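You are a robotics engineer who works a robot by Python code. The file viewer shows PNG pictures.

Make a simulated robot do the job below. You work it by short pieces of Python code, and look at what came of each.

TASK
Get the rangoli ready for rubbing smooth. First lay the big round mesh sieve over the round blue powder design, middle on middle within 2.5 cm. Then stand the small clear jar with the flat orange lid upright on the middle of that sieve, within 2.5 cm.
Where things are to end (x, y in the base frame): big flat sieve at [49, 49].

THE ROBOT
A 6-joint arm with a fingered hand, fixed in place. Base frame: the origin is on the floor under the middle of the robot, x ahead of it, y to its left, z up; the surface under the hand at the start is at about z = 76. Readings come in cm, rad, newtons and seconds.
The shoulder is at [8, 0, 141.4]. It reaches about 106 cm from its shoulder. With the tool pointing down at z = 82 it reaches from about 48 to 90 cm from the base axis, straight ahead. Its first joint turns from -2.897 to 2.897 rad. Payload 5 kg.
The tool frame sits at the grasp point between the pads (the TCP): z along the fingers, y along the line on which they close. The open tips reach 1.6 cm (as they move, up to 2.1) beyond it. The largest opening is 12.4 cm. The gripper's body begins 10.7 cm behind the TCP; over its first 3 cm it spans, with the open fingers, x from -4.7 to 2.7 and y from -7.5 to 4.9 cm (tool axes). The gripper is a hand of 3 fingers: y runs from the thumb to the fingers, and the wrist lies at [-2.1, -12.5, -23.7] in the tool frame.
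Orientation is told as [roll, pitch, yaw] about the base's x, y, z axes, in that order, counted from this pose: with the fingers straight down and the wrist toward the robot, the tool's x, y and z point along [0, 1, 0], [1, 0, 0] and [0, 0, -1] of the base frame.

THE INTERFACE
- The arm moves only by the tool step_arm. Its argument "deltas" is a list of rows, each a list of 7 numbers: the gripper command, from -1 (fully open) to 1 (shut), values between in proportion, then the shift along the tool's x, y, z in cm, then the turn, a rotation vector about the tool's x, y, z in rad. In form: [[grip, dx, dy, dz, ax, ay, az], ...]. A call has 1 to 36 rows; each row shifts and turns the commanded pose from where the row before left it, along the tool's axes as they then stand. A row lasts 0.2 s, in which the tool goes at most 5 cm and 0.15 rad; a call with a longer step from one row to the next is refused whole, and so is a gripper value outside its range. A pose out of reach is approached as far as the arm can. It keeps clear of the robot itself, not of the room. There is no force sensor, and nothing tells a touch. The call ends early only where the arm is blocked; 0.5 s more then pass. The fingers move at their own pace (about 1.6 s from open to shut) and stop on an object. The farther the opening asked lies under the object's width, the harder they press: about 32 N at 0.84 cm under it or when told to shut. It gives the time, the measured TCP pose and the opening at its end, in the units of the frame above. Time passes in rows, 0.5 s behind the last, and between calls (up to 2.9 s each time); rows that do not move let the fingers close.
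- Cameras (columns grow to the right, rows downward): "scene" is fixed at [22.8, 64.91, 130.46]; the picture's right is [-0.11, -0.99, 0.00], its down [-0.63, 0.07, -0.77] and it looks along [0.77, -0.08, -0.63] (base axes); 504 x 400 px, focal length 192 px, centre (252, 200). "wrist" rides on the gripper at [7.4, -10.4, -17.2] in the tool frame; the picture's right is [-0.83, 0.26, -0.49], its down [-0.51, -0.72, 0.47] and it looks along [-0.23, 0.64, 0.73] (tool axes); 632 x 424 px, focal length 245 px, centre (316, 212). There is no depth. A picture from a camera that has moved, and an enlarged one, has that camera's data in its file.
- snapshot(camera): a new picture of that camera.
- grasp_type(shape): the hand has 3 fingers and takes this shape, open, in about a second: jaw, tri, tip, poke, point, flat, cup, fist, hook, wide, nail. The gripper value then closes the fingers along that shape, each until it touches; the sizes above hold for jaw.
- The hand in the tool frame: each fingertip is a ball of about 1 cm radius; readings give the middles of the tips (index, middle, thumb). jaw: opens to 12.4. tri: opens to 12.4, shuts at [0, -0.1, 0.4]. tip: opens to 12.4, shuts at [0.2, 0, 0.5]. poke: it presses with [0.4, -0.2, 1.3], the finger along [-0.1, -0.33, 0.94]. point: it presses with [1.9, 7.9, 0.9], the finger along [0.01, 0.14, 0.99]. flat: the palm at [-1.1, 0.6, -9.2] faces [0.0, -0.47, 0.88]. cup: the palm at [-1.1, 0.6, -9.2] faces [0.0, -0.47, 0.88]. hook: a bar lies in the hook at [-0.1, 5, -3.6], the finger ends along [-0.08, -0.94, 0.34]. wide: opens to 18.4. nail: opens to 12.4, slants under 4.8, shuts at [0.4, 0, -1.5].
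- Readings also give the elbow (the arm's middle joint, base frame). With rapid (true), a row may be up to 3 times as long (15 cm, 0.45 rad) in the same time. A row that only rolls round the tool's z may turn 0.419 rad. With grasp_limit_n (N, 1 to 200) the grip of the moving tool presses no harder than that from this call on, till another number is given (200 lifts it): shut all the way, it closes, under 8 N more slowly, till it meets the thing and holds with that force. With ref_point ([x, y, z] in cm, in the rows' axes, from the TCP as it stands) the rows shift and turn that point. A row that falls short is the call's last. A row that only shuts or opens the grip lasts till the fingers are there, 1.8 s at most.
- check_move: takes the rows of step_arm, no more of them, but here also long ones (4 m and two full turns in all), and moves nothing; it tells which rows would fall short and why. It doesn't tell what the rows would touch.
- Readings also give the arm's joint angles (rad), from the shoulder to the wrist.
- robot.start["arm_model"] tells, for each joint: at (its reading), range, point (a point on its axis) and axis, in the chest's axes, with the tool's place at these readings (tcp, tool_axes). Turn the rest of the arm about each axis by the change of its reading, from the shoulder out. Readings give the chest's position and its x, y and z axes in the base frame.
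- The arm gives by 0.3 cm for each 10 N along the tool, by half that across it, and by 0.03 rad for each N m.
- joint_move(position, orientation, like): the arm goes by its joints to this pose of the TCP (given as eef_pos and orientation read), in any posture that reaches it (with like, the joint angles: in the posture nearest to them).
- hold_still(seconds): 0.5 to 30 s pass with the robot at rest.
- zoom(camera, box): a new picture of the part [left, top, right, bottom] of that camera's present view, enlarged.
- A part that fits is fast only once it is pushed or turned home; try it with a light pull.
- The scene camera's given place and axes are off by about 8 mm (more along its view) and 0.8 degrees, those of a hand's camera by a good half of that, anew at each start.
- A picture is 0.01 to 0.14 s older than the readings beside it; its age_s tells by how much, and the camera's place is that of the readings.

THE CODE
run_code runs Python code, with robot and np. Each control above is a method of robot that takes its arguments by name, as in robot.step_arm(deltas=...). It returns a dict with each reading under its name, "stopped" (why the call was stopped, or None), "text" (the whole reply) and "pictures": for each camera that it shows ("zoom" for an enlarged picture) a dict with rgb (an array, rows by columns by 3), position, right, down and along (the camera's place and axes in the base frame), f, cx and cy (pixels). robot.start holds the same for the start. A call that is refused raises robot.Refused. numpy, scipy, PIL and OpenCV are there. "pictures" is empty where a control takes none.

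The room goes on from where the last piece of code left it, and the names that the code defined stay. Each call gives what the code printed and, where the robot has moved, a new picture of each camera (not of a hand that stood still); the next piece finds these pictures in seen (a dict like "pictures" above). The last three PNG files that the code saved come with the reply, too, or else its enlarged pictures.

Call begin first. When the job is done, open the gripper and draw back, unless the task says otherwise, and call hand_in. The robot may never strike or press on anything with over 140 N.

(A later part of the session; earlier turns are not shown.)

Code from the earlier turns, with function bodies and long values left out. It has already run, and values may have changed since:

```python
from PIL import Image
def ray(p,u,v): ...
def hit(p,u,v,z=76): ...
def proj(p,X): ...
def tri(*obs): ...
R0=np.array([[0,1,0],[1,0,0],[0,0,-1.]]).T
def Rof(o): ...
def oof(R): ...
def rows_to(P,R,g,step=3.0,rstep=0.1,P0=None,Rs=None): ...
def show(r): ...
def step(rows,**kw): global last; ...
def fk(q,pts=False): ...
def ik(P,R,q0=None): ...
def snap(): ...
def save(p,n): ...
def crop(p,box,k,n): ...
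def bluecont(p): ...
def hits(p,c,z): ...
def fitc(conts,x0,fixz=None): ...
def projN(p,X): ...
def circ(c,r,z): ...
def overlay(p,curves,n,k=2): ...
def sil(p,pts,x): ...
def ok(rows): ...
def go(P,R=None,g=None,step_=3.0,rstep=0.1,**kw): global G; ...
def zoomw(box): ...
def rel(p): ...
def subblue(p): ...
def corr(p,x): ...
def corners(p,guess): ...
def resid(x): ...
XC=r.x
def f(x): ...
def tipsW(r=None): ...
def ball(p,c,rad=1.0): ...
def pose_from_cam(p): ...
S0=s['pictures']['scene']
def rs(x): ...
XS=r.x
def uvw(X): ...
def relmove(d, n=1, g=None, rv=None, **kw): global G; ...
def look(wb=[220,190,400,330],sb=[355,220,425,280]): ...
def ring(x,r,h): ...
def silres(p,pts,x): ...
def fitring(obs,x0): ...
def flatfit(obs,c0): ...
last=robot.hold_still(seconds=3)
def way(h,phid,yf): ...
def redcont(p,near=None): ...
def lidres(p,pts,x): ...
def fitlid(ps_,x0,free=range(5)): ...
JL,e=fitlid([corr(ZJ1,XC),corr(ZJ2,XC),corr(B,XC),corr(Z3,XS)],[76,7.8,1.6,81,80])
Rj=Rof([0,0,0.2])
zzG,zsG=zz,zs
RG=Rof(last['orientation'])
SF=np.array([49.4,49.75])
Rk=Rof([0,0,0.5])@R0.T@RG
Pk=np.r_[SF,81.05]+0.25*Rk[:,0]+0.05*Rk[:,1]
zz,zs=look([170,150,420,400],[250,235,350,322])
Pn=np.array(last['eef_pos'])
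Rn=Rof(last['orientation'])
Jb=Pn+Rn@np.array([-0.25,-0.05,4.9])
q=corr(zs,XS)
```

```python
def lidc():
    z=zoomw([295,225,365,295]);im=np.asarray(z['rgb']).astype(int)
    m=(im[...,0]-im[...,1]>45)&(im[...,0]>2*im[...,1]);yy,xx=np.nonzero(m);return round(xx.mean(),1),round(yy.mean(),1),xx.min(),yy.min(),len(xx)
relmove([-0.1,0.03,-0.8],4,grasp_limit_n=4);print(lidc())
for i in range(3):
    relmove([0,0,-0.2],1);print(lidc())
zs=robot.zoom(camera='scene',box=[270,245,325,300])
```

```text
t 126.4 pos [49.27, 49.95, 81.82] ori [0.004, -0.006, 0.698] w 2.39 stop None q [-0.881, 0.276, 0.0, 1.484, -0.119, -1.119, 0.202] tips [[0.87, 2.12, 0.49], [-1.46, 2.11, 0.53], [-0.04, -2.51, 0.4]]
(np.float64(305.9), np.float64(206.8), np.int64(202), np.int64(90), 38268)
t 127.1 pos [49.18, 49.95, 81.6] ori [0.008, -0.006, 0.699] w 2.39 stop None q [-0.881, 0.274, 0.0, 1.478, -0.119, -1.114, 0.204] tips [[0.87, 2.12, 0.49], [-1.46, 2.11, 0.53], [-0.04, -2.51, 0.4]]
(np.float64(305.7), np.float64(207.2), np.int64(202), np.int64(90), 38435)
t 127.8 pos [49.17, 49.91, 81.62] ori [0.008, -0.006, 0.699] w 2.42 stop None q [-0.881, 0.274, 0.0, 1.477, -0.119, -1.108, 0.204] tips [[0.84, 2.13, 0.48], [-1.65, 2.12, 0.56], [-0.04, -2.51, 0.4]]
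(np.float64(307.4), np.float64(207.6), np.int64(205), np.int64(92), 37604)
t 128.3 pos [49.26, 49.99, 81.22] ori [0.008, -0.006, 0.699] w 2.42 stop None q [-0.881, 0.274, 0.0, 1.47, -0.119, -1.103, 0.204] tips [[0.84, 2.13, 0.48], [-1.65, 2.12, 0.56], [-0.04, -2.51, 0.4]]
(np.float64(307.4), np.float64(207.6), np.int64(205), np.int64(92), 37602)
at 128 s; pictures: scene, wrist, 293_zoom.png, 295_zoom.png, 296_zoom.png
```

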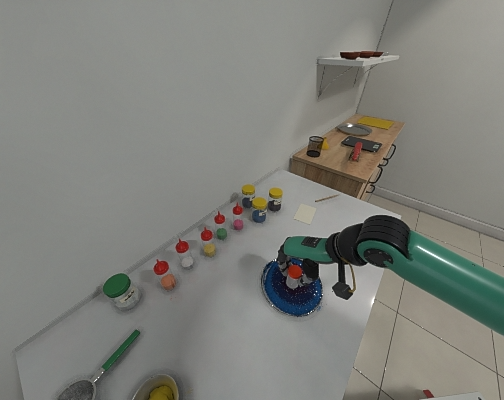

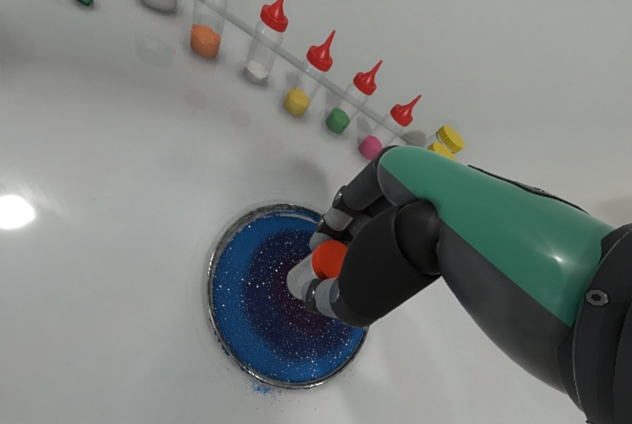

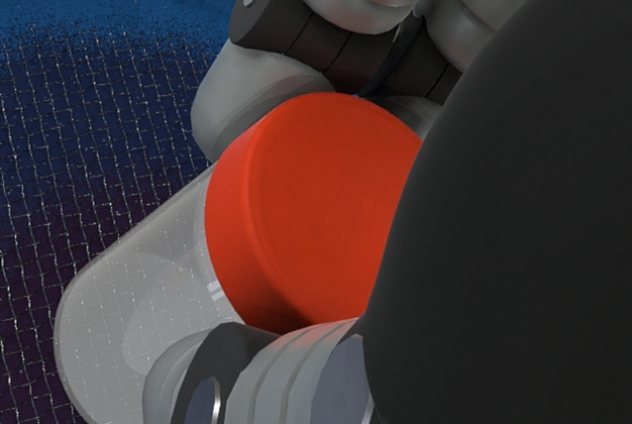

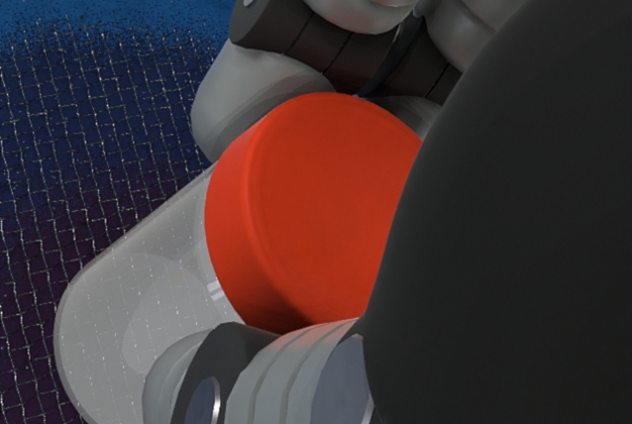

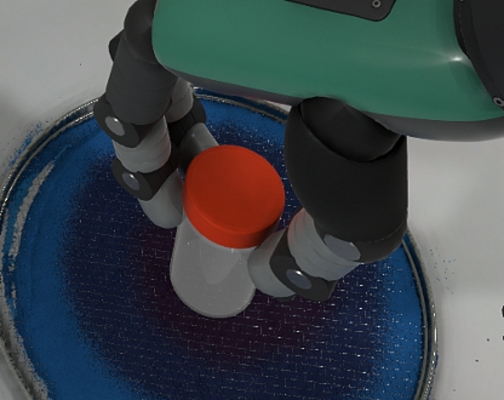

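```python
ref=lidc()
for i in range(3):
    relmove([0,0,-0.13],1);c=lidc();print(c)
    if abs(c[0]-ref[0])+abs(c[1]-ref[1])>2.0: break
```

```text
t 129.0 pos [49.29, 50.08, 81.08] ori [0.008, -0.006, 0.699] w 2.42 stop None q [-0.881, 0.274, 0.0, 1.464, -0.12, -1.098, 0.206] tips [[0.84, 2.13, 0.48], [-1.65, 2.12, 0.56], [-0.04, -2.51, 0.4]]
(np.float64(307.2), np.float64(208.1), np.int64(205), np.int64(92), 37776)
t 129.3 pos [49.22, 49.99, 80.96] ori [0.009, -0.007, 0.698] w 2.45 stop None q [-0.881, 0.274, 0.0, 1.463, -0.12, -1.094, 0.206] tips [[0.84, 2.13, 0.48], [-1.65, 2.12, 0.56], [-0.04, -2.51, 0.4]]
(np.float64(307.2), np.float64(208.2), np.int64(205), np.int64(92), 37960)
t 129.7 pos [49.24, 50.02, 80.91] ori [0.009, -0.007, 0.698] w 2.47 stop None q [-0.883, 0.274, 0.0, 1.461, -0.12, -1.093, 0.206] tips [[0.84, 2.13, 0.48], [-1.62, 1.99, 0.44], [-0.04, -2.51, 0.4]]
(np.float64(307.8), np.float64(208.4), np.int64(205), np.int64(92), 37854)
at 130 s; pictures: scene, wrist, 300_zoom.png, 302_zoom.png, 304_zoom.png
```

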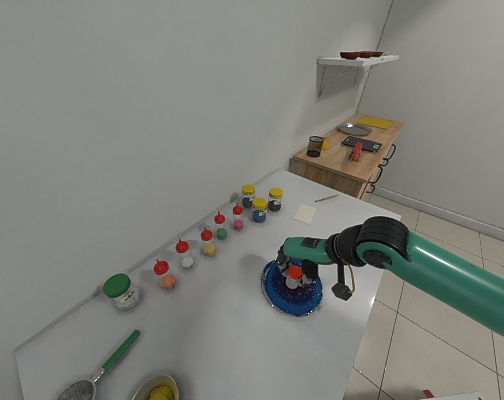

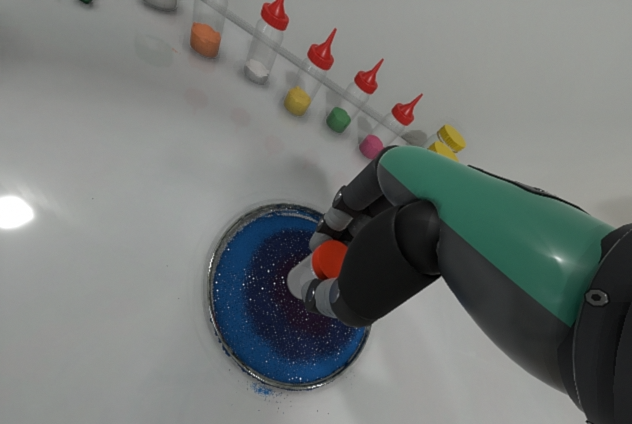

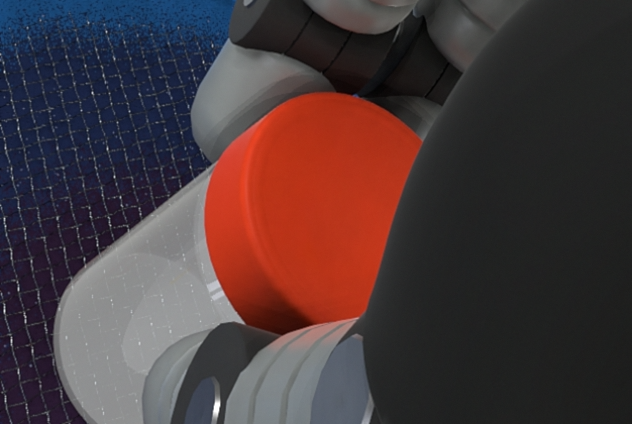

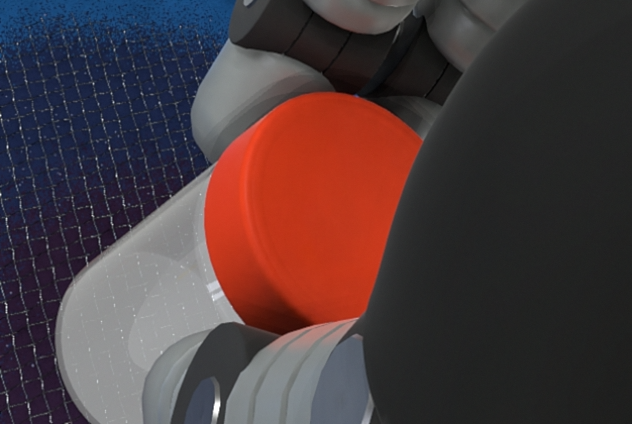

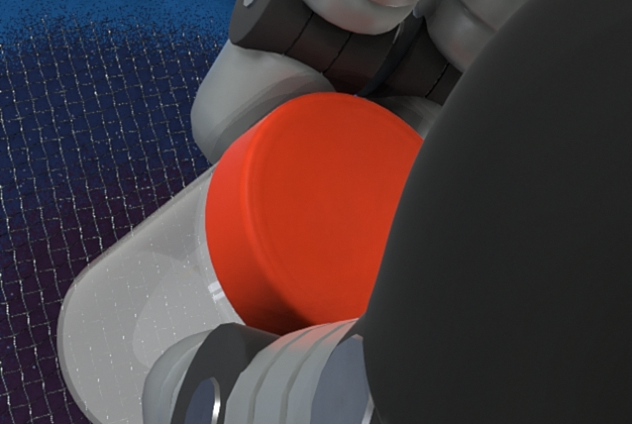

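```python
step([[g,0,0,0,0,0,0] for g in [0.6,0.55,0.5,0.4,0.3,0.15,0.0,-0.1]]);G=-0.1
step([[G,0,0,0,0,0,0]])
zs=robot.zoom(camera='scene',box=[260,240,335,320])
relmove([0,0,5],5)
relmove([0,0,6],3)
zs=robot.zoom(camera='scene',box=[250,245,338,322])
```

```text
t 133.0 pos [49.32, 50.05, 80.77] ori [0.008, -0.006, 0.698] w 6.65 stop None q [-0.881, 0.274, 0.0, 1.457, -0.12, -1.091, 0.206] tips [[0.86, 4.22, 0.5], [-1.61, 4.32, 0.45], [-0.02, -4.44, 0.32]]
t 133.3 pos [49.32, 50.05, 80.76] ori [0.008, -0.006, 0.698] w 6.72 stop None q [-0.881, 0.274, 0.0, 1.457, -0.12, -1.091, 0.208] tips [[0.86, 4.22, 0.5], [-1.61, 4.32, 0.45], [-0.02, -4.44, 0.32]]
t 134.7 pos [49.21, 49.95, 85.82] ori [0.008, -0.006, 0.698] w 6.72 stop None q [-0.883, 0.286, 0.0, 1.574, -0.113, -1.22, 0.19] tips [[0.86, 4.22, 0.5], [-1.61, 4.32, 0.45], [-0.02, -4.44, 0.32]]
t 135.8 pos [49.21, 49.97, 91.72] ori [0.008, -0.006, 0.698] w 6.71 stop None q [-0.881, 0.325, 0.0, 1.686, -0.108, -1.368, 0.173] tips [[0.86, 4.22, 0.5], [-1.61, 4.32, 0.45], [-0.02, -4.44, 0.32]]
at 136 s; pictures: scene, wrist, 308_zoom.png, 311_zoom.png
```

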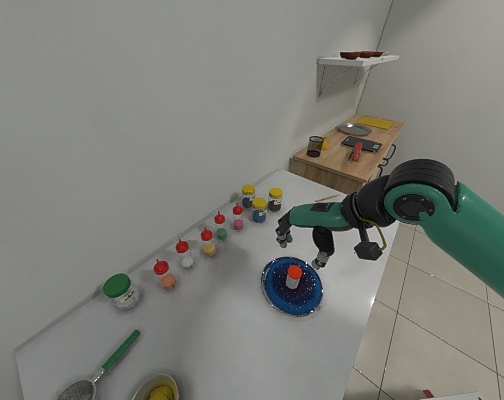

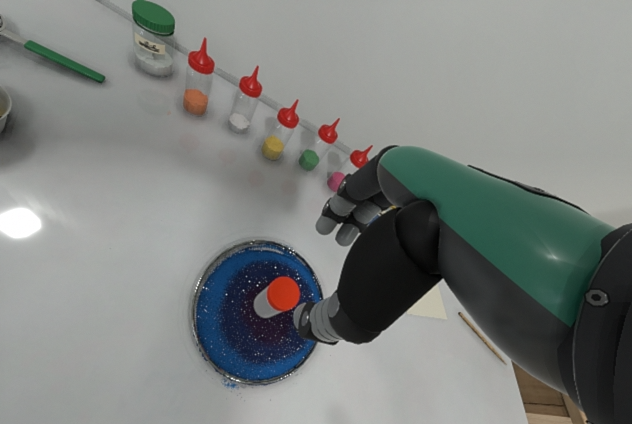

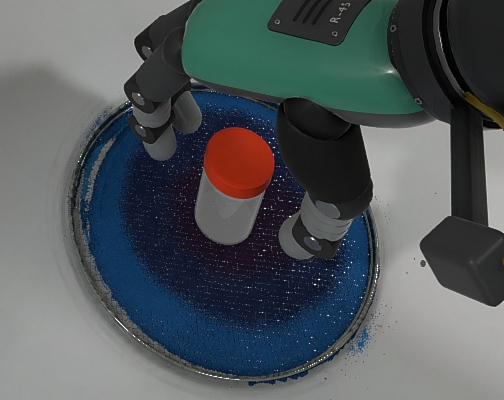

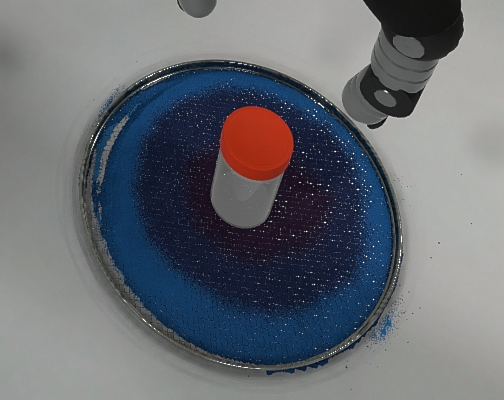

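```python
go((50,43,96),Rof([0,0,0.5]),g=-1.0)
p=snap();c=proj(corr(p,XC),np.r_[SF,77]);zz=zoomw([int(c[0]-120),int(c[1]-80),int(c[0]+120),int(c[1]+81)])
go((57,20,103),Rof([0,0,0.1]))
last=robot.hold_still(seconds=2)
zs=robot.zoom(camera='scene',box=[250,245,338,322])['pictures']['zoom']
qw=corr(zz,XC);qs=corr(zs,XS)
JF,e=fitlid([qw,qs],[49.4,49.7,1.8,82.9,81.9]);print('lid',JF,e,'jar to sieve',np.linalg.norm(JF[:2]-SF))
overlay(qw,[circ(SF,8.95,76.6),circ(JF,1.7,76.1)[::5],circ(JF,1.8,JF[3])[::5]],'o1.png')
overlay(qs,[circ(SF,8.95,76.6),circ(JF,1.7,76.1)[::5],circ(JF,1.8,JF[3])[::5]],'o2.png')
now=robot.snapshot(camera='scene')['pictures']['scene']
Image.fromarray(np.hstack([np.asarray(S0['rgb']),np.asarray(now['rgb'])]).astype(np.uint8)).resize((1512,600),Image.BICUBIC).save('o3.png')
```

```text
t 136.8 pos [50.01, 43.05, 95.99] ori [0.002, -0.006, 0.498] w 12.19 stop None q [-0.831, 0.267, 0.0, 1.897, -0.197, -1.539, 0.276] tips [[0.94, 7.08, 0.38], [-1.62, 7.2, 0.49], [0.01, -7.2, 0.23]]
t 139.1 pos [57.02, 20.17, 103.13] ori [-0.007, 0.003, 0.1] w 12.19 stop None q [-0.428, 0.229, 0.0, 2.192, -0.204, -1.801, 0.216] tips [[0.94, 7.08, 0.38], [-1.62, 7.2, 0.49], [0.01, -7.2, 0.23]]
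lid [49.31 49.67  1.85 82.7  81.73] 0.04497609072783475 jar to sieve 0.11689526499278355
at 141 s; pictures: scene, wrist, o1.png, o2.png, o3.png
```

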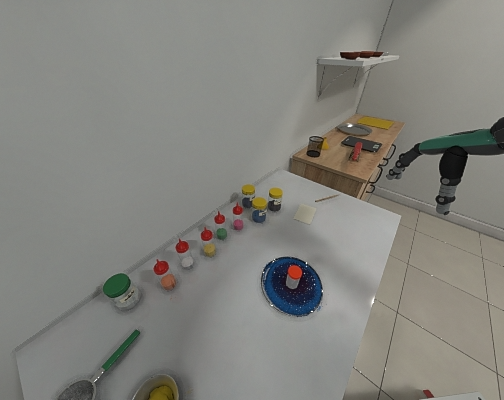

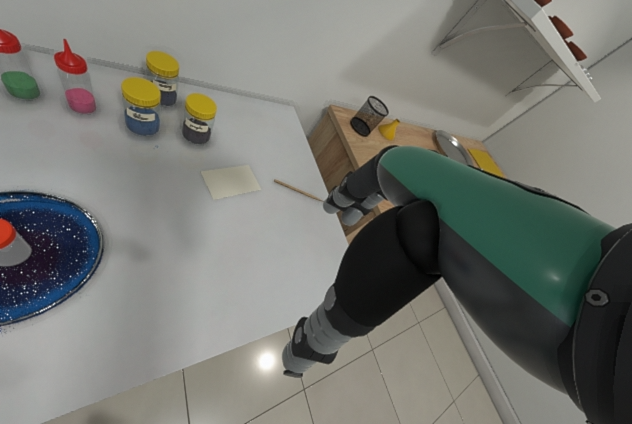

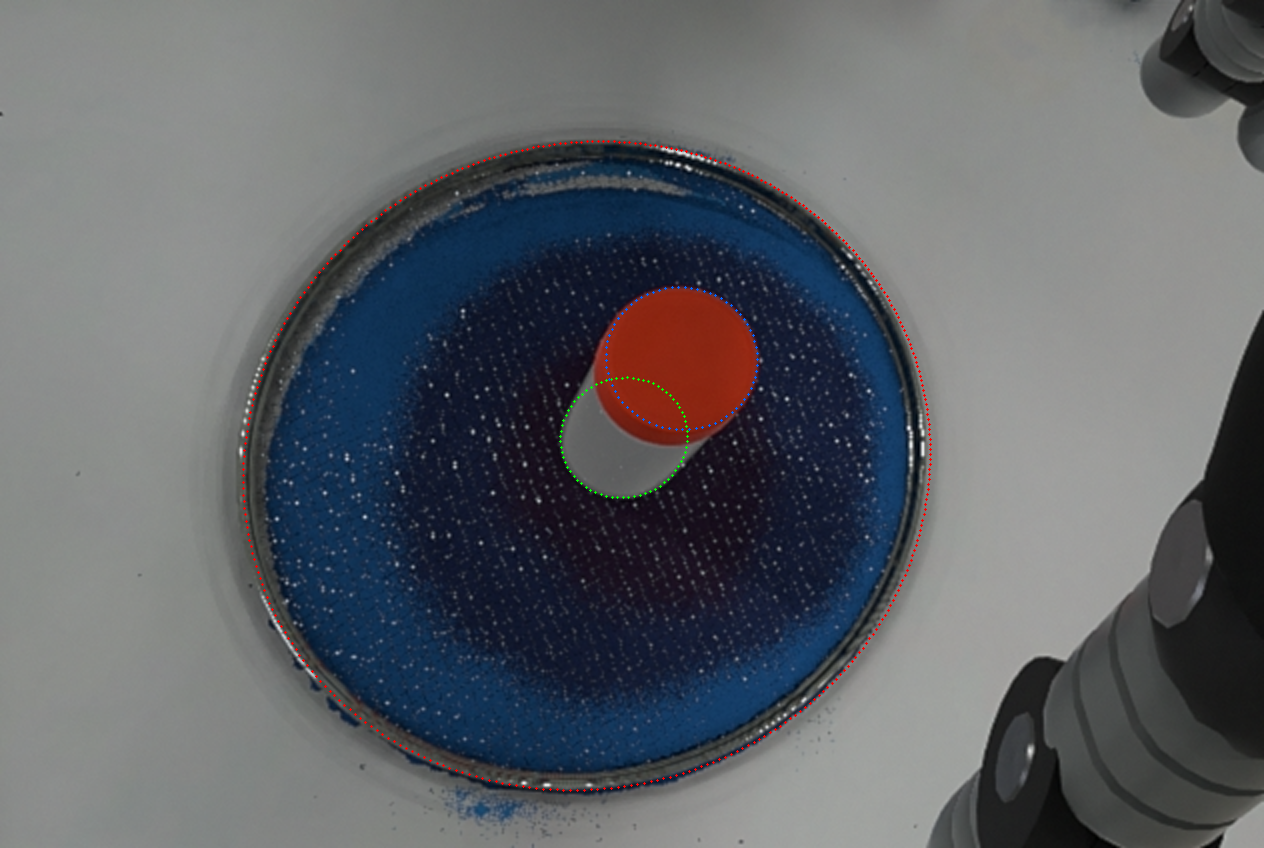

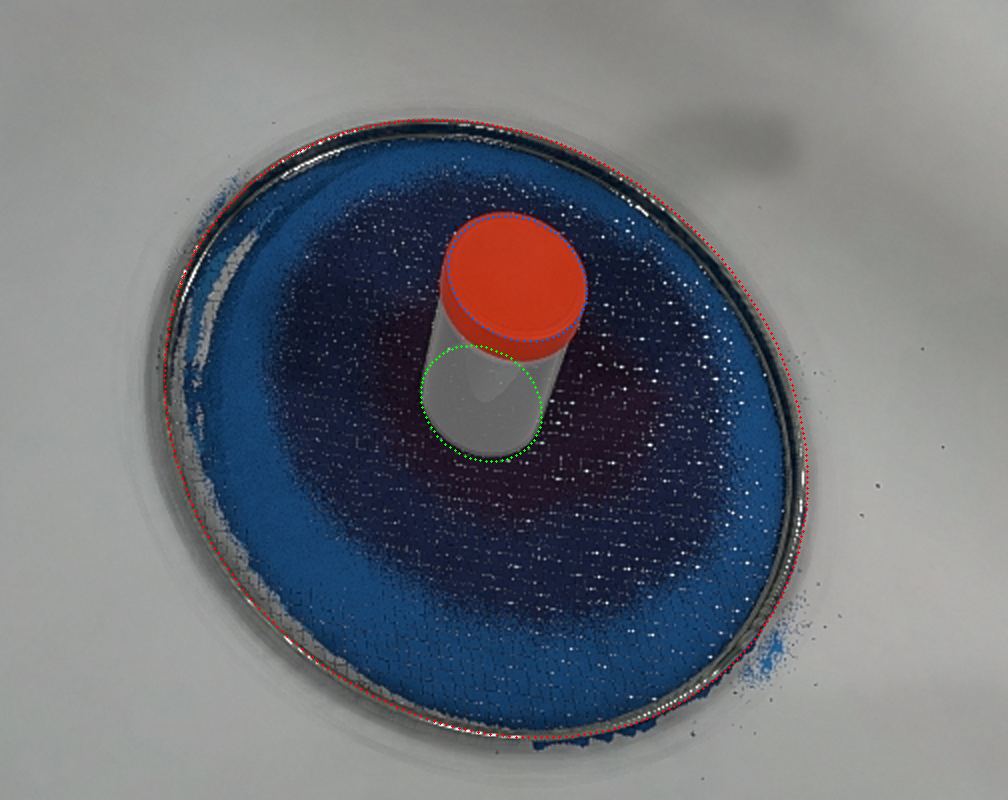

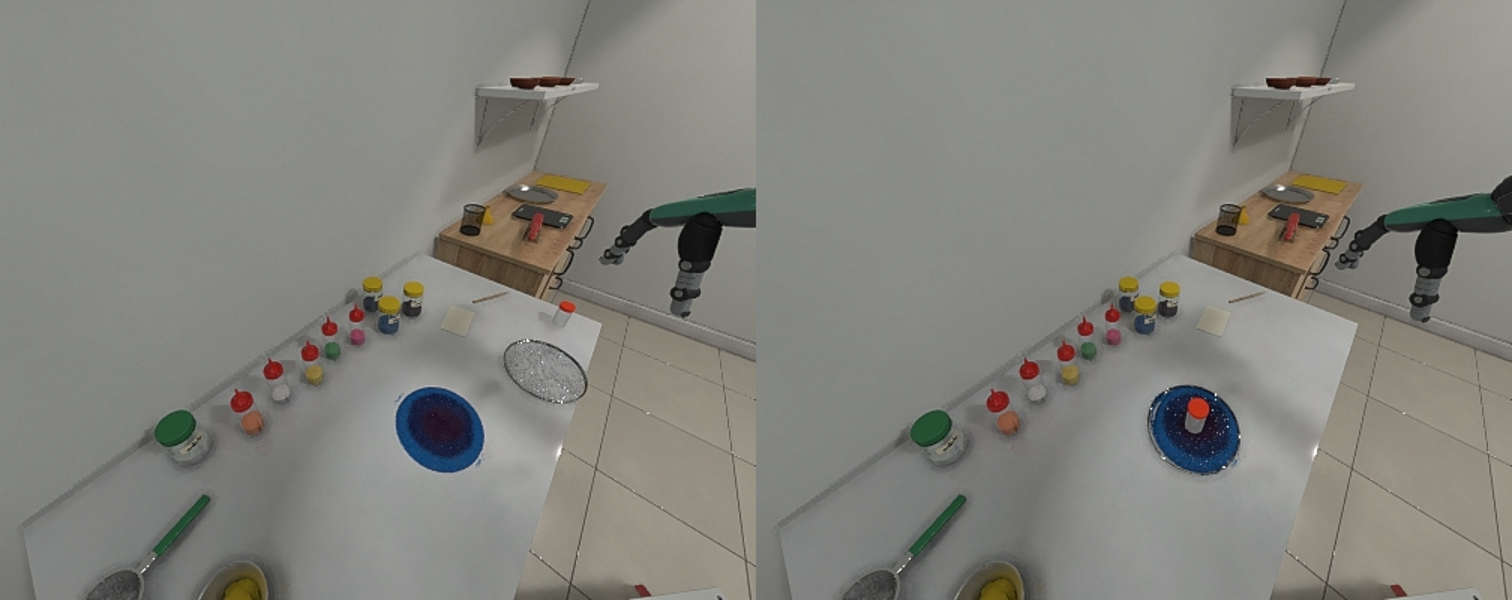

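Request:
hand_in()

```text
Handed in.
```

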